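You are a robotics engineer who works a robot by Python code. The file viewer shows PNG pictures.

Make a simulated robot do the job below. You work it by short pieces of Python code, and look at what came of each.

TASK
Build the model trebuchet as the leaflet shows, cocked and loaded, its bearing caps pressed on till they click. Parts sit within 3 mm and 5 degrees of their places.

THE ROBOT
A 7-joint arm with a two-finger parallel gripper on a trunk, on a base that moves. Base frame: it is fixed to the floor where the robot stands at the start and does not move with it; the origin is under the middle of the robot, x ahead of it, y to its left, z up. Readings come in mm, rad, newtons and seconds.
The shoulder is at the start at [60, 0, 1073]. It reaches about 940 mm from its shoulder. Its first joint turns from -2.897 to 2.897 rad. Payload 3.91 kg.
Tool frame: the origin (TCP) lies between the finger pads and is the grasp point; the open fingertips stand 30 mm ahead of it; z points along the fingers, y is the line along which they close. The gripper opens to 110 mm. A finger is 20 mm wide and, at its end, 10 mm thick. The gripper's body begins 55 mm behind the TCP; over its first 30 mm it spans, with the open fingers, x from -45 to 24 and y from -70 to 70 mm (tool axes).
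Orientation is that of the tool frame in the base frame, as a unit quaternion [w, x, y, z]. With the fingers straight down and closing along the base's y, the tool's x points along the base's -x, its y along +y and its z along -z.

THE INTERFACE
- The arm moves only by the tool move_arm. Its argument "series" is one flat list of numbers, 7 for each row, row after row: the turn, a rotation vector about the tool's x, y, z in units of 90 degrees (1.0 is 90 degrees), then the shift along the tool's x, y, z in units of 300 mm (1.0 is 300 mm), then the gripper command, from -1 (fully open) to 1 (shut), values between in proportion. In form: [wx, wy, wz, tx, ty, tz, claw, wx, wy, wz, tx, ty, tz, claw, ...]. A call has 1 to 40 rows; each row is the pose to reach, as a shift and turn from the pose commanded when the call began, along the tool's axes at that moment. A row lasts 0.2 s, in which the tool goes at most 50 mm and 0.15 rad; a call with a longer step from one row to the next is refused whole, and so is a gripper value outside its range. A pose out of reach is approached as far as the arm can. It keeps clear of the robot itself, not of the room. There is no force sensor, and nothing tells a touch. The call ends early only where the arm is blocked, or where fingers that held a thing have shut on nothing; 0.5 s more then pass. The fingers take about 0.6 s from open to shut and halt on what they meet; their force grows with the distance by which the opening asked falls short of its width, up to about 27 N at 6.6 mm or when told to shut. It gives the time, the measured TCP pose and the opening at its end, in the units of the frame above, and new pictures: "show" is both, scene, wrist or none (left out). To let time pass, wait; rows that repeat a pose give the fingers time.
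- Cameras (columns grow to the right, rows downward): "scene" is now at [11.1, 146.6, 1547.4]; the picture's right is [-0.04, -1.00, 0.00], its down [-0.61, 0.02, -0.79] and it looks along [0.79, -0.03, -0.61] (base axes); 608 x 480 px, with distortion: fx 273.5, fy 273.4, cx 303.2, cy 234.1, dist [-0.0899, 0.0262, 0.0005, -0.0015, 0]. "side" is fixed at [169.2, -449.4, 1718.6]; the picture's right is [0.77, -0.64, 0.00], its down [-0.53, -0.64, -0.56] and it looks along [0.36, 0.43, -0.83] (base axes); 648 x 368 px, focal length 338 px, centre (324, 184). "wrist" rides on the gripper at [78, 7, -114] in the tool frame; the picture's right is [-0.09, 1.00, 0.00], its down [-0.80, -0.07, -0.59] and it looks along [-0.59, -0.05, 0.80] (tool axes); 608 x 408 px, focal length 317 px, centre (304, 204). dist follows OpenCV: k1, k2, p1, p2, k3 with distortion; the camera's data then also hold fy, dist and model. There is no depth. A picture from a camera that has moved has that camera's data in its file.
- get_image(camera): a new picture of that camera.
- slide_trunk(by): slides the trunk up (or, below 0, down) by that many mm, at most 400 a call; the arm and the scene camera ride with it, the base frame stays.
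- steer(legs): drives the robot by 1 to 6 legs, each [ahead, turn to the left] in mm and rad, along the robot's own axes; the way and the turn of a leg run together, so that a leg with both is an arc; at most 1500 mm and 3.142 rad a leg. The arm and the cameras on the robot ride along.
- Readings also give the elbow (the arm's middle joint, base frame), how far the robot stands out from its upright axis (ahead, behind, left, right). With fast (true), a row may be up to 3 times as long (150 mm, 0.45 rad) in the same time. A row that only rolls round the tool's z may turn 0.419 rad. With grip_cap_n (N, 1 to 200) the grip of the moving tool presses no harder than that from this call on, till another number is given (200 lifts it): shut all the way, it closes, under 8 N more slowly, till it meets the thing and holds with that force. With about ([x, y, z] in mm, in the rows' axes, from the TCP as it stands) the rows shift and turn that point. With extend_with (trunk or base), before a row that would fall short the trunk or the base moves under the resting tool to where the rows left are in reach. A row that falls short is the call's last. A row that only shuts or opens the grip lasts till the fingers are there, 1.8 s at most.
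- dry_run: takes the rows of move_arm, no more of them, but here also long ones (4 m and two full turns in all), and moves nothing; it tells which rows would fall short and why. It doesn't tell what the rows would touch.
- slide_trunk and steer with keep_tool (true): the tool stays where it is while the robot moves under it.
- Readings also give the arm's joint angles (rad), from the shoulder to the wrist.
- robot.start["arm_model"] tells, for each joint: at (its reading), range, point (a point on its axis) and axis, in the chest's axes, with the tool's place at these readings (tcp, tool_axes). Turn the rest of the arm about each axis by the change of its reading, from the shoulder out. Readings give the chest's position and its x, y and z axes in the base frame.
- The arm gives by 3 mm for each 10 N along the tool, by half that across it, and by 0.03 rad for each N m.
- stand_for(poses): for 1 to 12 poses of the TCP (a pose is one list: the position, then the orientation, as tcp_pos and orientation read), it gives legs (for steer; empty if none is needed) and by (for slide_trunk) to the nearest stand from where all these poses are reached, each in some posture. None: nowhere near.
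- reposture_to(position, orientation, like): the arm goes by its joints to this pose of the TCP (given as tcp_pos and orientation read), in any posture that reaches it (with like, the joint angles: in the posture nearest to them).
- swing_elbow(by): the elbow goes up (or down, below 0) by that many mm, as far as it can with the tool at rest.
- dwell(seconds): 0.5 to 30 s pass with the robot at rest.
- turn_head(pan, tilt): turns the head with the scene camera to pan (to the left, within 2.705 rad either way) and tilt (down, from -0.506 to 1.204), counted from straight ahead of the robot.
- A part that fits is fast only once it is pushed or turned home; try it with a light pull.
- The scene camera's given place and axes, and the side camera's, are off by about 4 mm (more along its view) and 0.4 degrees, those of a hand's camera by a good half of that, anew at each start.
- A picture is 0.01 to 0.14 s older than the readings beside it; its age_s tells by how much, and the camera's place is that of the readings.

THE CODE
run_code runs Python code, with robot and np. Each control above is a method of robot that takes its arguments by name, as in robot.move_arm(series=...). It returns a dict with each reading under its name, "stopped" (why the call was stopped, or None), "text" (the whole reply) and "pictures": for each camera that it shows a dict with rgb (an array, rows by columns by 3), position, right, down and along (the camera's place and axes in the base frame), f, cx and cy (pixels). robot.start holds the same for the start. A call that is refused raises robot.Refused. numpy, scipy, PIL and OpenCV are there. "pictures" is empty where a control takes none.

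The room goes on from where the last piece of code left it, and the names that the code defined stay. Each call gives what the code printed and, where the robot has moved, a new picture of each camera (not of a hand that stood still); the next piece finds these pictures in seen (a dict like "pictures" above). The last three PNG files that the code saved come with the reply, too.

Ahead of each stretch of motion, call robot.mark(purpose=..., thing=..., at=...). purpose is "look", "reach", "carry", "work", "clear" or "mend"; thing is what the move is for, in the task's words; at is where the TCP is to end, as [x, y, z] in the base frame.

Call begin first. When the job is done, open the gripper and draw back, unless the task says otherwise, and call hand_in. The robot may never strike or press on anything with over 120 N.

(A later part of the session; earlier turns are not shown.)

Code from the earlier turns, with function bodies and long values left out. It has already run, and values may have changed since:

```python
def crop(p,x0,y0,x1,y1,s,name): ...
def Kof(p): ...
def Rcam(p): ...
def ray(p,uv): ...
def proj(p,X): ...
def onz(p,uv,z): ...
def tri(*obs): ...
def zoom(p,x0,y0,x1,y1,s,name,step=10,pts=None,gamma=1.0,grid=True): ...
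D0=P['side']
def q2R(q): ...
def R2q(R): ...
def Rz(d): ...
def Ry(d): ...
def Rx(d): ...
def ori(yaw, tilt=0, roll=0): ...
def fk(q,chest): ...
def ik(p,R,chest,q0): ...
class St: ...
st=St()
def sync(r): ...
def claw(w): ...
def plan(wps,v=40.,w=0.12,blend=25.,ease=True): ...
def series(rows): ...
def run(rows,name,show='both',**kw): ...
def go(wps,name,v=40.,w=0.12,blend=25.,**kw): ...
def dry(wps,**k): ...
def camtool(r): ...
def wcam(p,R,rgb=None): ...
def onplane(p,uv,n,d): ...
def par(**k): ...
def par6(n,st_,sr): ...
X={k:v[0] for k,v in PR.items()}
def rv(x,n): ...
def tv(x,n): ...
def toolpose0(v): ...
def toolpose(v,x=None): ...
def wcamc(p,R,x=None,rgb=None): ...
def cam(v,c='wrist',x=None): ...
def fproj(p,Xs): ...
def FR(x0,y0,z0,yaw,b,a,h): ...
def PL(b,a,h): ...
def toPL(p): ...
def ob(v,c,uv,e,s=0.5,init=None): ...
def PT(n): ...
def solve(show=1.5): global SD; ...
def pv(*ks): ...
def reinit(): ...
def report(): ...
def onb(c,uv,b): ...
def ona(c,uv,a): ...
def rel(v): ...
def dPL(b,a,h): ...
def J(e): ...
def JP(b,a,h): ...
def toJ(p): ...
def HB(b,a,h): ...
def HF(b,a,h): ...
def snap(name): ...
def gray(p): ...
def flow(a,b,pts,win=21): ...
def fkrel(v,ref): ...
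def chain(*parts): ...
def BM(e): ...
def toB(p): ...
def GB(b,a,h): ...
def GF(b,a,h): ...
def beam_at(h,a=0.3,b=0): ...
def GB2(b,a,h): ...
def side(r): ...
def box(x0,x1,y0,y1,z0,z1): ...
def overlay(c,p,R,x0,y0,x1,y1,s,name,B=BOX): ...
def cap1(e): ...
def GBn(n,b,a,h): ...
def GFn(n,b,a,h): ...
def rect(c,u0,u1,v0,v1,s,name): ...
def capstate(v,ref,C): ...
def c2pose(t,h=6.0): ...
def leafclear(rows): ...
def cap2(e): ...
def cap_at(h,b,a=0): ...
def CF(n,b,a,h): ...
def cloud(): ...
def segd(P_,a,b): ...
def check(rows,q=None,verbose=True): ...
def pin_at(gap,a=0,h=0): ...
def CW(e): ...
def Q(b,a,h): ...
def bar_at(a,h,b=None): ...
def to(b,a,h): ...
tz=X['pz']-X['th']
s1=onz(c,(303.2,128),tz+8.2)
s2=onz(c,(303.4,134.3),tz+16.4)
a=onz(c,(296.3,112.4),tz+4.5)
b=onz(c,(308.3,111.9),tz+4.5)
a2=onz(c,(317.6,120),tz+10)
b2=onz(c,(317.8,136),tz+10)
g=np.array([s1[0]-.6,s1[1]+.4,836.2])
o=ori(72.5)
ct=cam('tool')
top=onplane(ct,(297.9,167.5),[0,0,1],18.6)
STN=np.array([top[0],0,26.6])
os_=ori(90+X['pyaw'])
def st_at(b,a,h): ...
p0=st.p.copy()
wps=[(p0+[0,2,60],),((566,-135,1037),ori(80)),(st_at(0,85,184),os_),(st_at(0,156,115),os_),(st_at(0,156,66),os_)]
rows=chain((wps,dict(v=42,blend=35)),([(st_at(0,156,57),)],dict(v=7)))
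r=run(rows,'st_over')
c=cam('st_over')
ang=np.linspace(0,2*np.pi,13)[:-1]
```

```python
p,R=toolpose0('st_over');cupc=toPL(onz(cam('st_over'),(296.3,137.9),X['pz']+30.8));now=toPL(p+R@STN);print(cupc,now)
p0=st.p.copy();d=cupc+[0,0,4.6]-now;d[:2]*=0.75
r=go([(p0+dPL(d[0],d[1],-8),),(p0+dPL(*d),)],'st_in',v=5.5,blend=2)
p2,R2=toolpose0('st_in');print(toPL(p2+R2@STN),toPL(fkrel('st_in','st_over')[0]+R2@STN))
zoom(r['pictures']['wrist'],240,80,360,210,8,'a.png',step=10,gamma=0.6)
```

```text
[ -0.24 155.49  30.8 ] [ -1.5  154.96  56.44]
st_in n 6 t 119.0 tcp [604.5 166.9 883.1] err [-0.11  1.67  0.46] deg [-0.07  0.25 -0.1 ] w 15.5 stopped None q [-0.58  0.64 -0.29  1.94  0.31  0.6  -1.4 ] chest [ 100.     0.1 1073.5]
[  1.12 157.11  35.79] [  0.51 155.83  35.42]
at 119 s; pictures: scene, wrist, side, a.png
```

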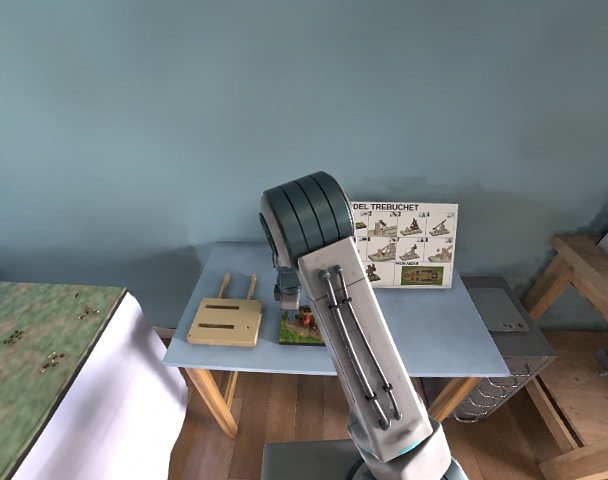

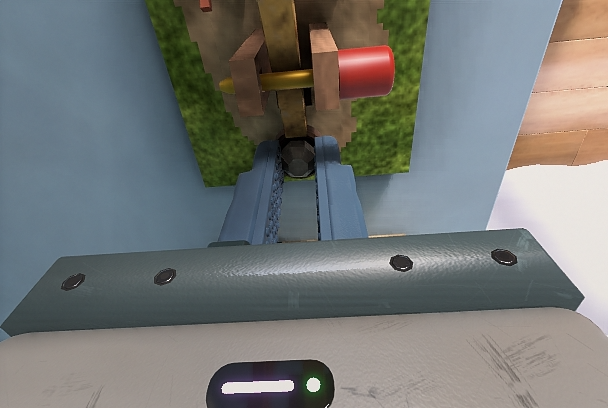

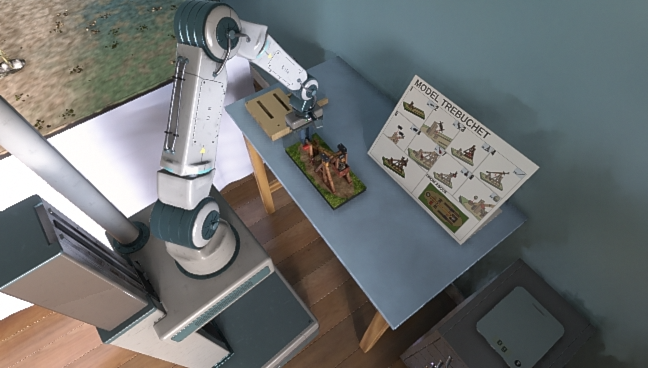

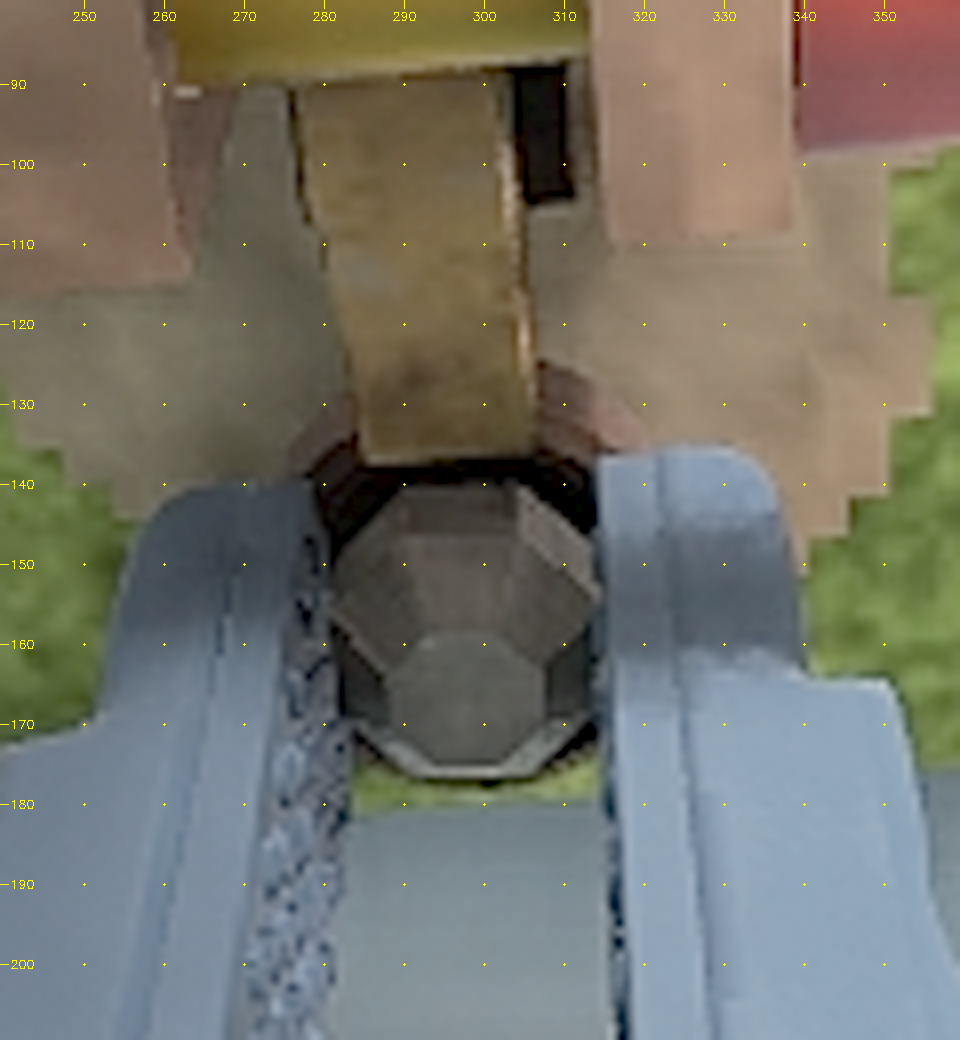

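```python
robot.mark(purpose='clear',thing='stone',at=[520,270,1030])
r=run([(st.p+dPL(-.3,-.2,-.3),st.R,32)],'st_rel',show='wrist')
zoom(r['pictures']['wrist'],240,80,360,210,8,'a.png',step=10,gamma=0.6)
```

```text
st_rel n 1 t 119.7 tcp [604.2 166.2 881.7] err [-0.09  1.15 -0.64] deg [-0.07  0.25 -0.1 ] w 31.9 stopped None q [-0.59  0.64 -0.29  1.94  0.31  0.6  -1.4 ] chest [  99.9    0.1 1073.5]
at 120 s; pictures: scene, wrist, side, a.png
```

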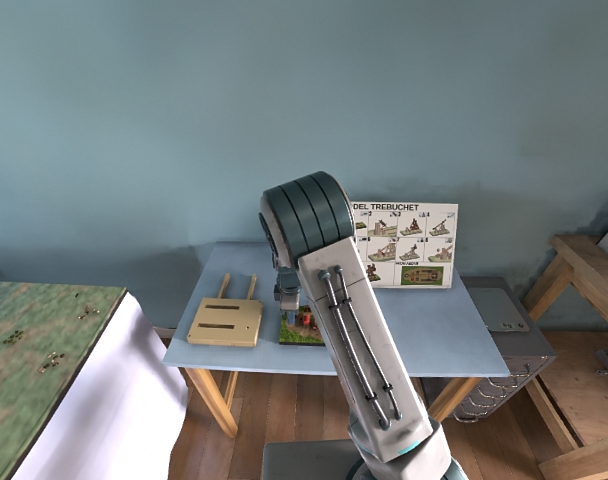

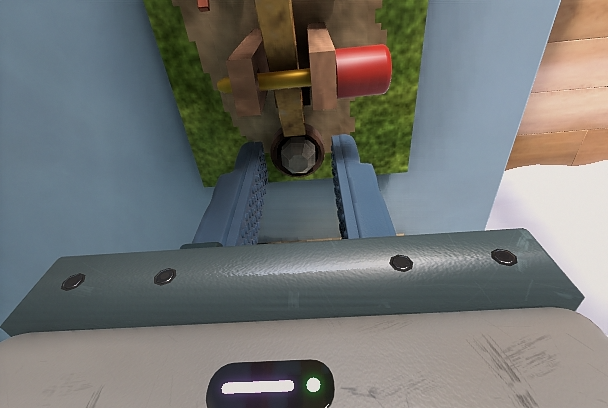

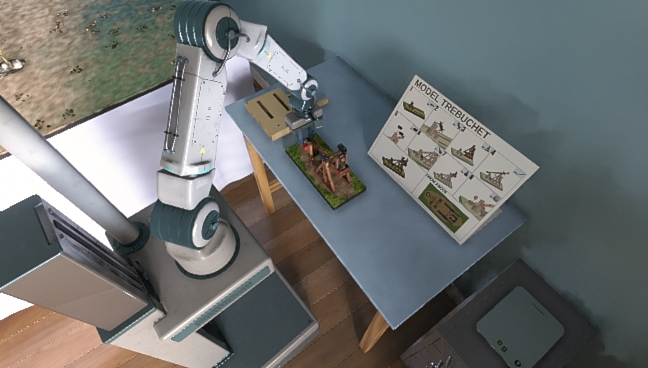

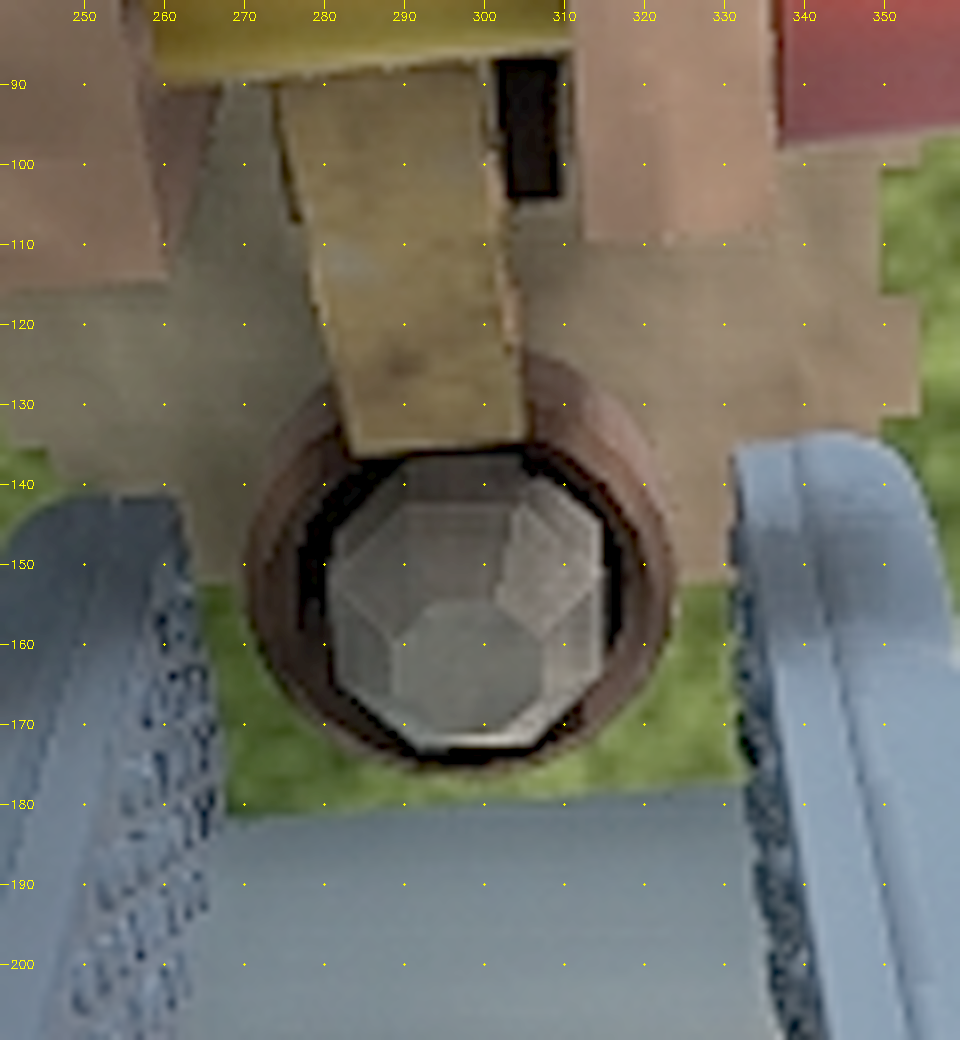

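```python
p0=st.p.copy();end=np.array([470,15,1075.])
wps=[(p0+[0,3,85],None,50),(end,None,110)]
rows=plan(wps,v=42,blend=30);q=check(rows,verbose=False);print(robot.dry_run(series=series(rows))['text'])
robot.mark(purpose='clear',thing='finished trebuchet',at=list(end))
r=run(rows,'final',grip_cap_n=200)
zoom(r['pictures']['wrist'],60,0,300,220,5,'a.png',gamma=0.7,grid=False)
zoom(side(r),275,115,380,215,9,'b.png',gamma=0.8,grid=False)
zoom(r['pictures']['scene'],270,275,385,355,9,'c.png',gamma=0.8,grid=False)
print('shifts in side view (px): plate, leaflet, jig',flow(D0,r['pictures']['side'],[(333,207),(365,187),(367,152),(461,244),(539,166),(415,75),(307,118)],11).T)
```

```text
every row is in reach
final n 10 t 122.2 tcp [ 468.2   16.7 1074.2] err [-1.8  1.7 -0.8] deg [0.17 0.16 0.23] w 109.7 stopped None q [-0.53 -0.1  -0.46  2.29 -0.05  0.94 -1.39] chest [  99.8    0.1 1073.5]
shifts in side view (px): plate, leaflet, jig [[-0.02  0.06  0.1   0.06 -0.15  0.01 -5.04]
 [ 0.05 -0.24 -0.09 -0.18  0.02  0.09  3.84]]
at 122 s; pictures: scene, wrist, side, a.png, b.png, c.png
```

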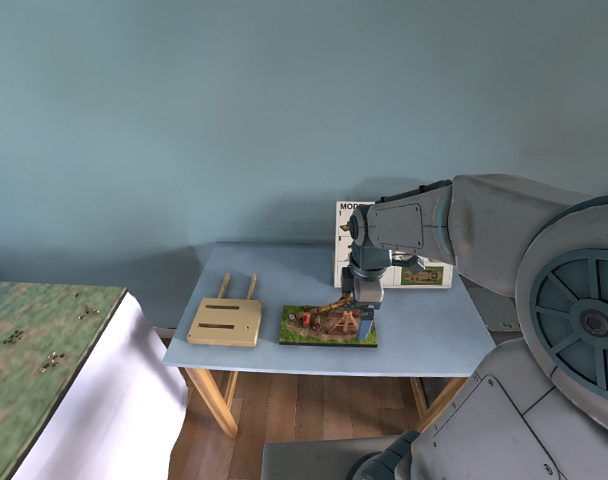

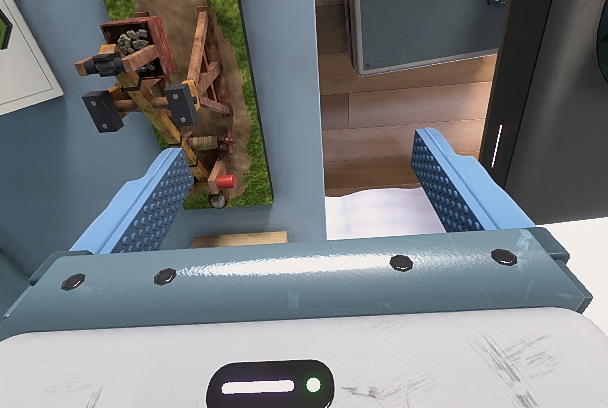

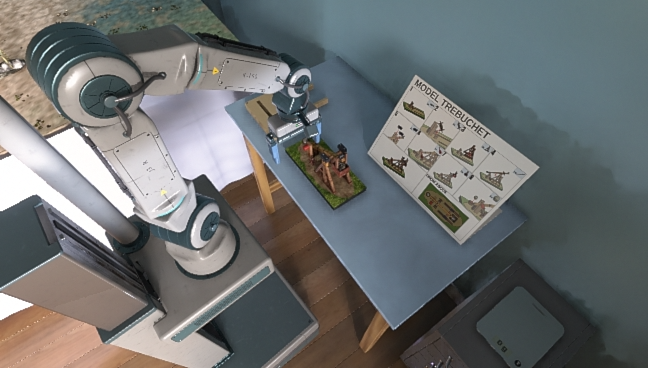

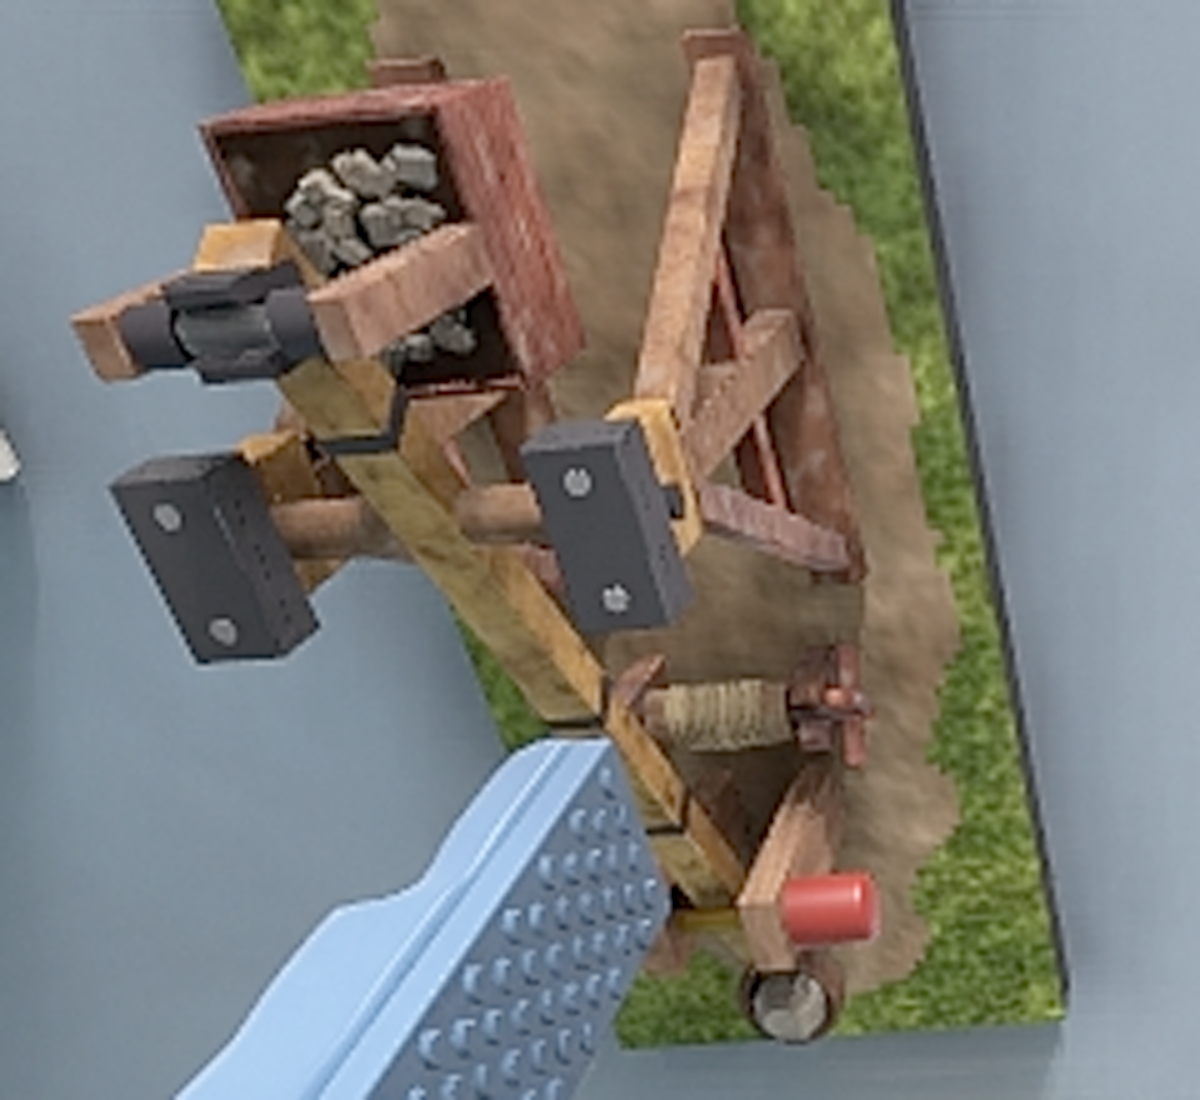

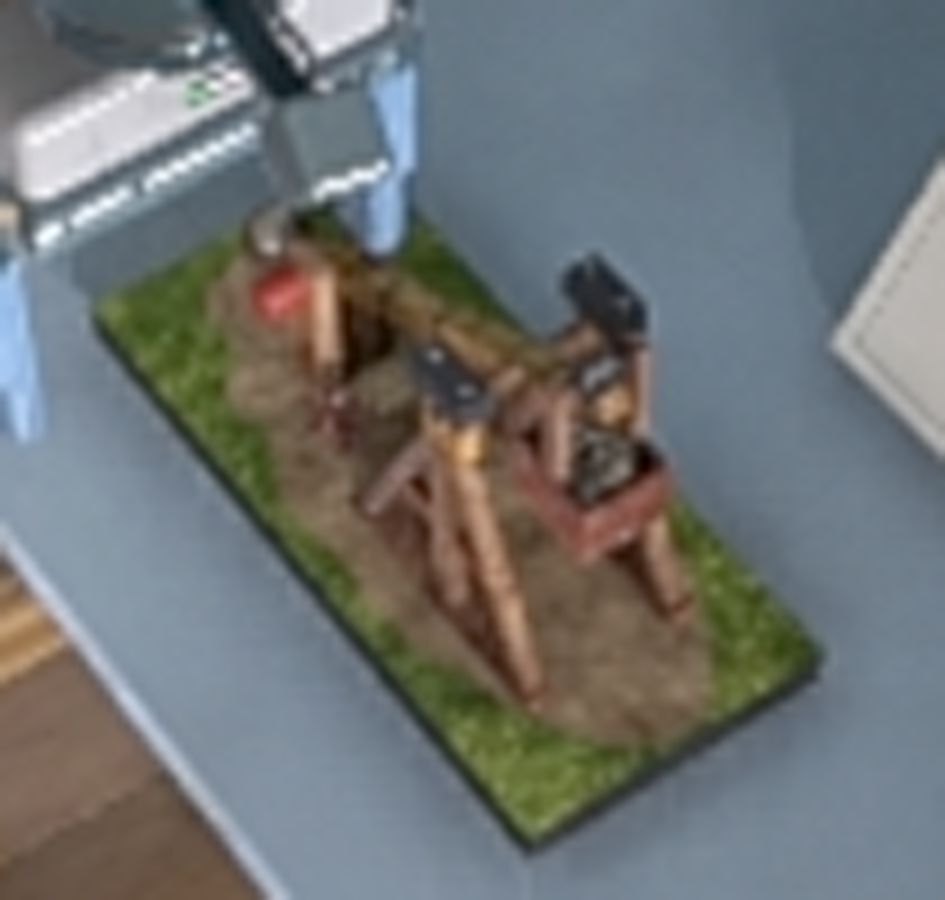

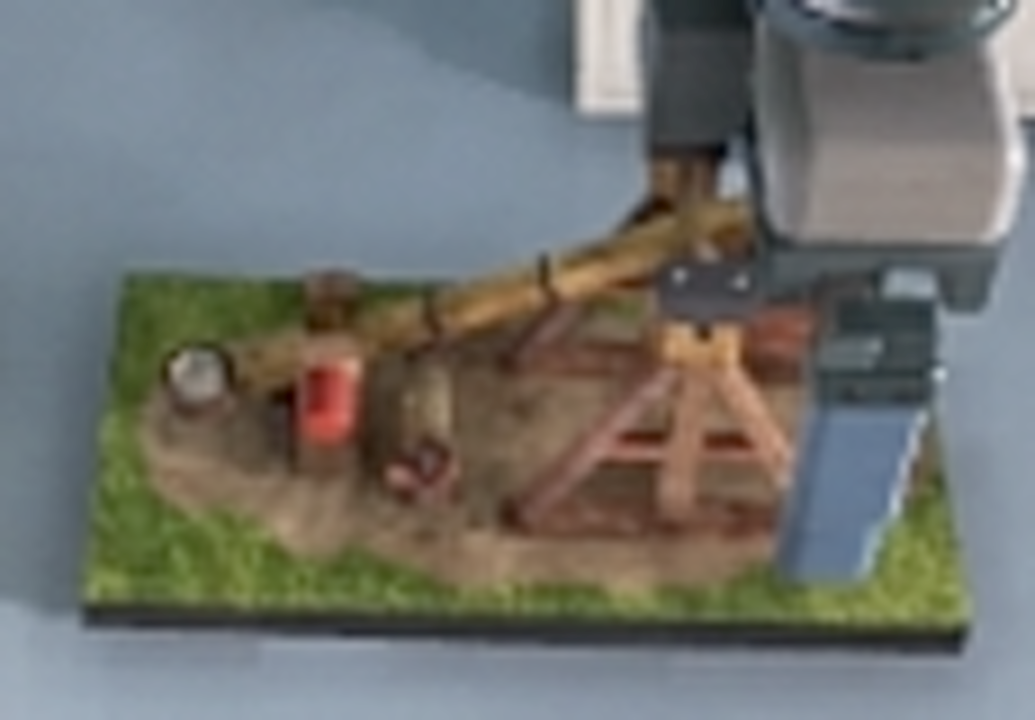

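Request:
hand_in()

```text
Handed in.
```

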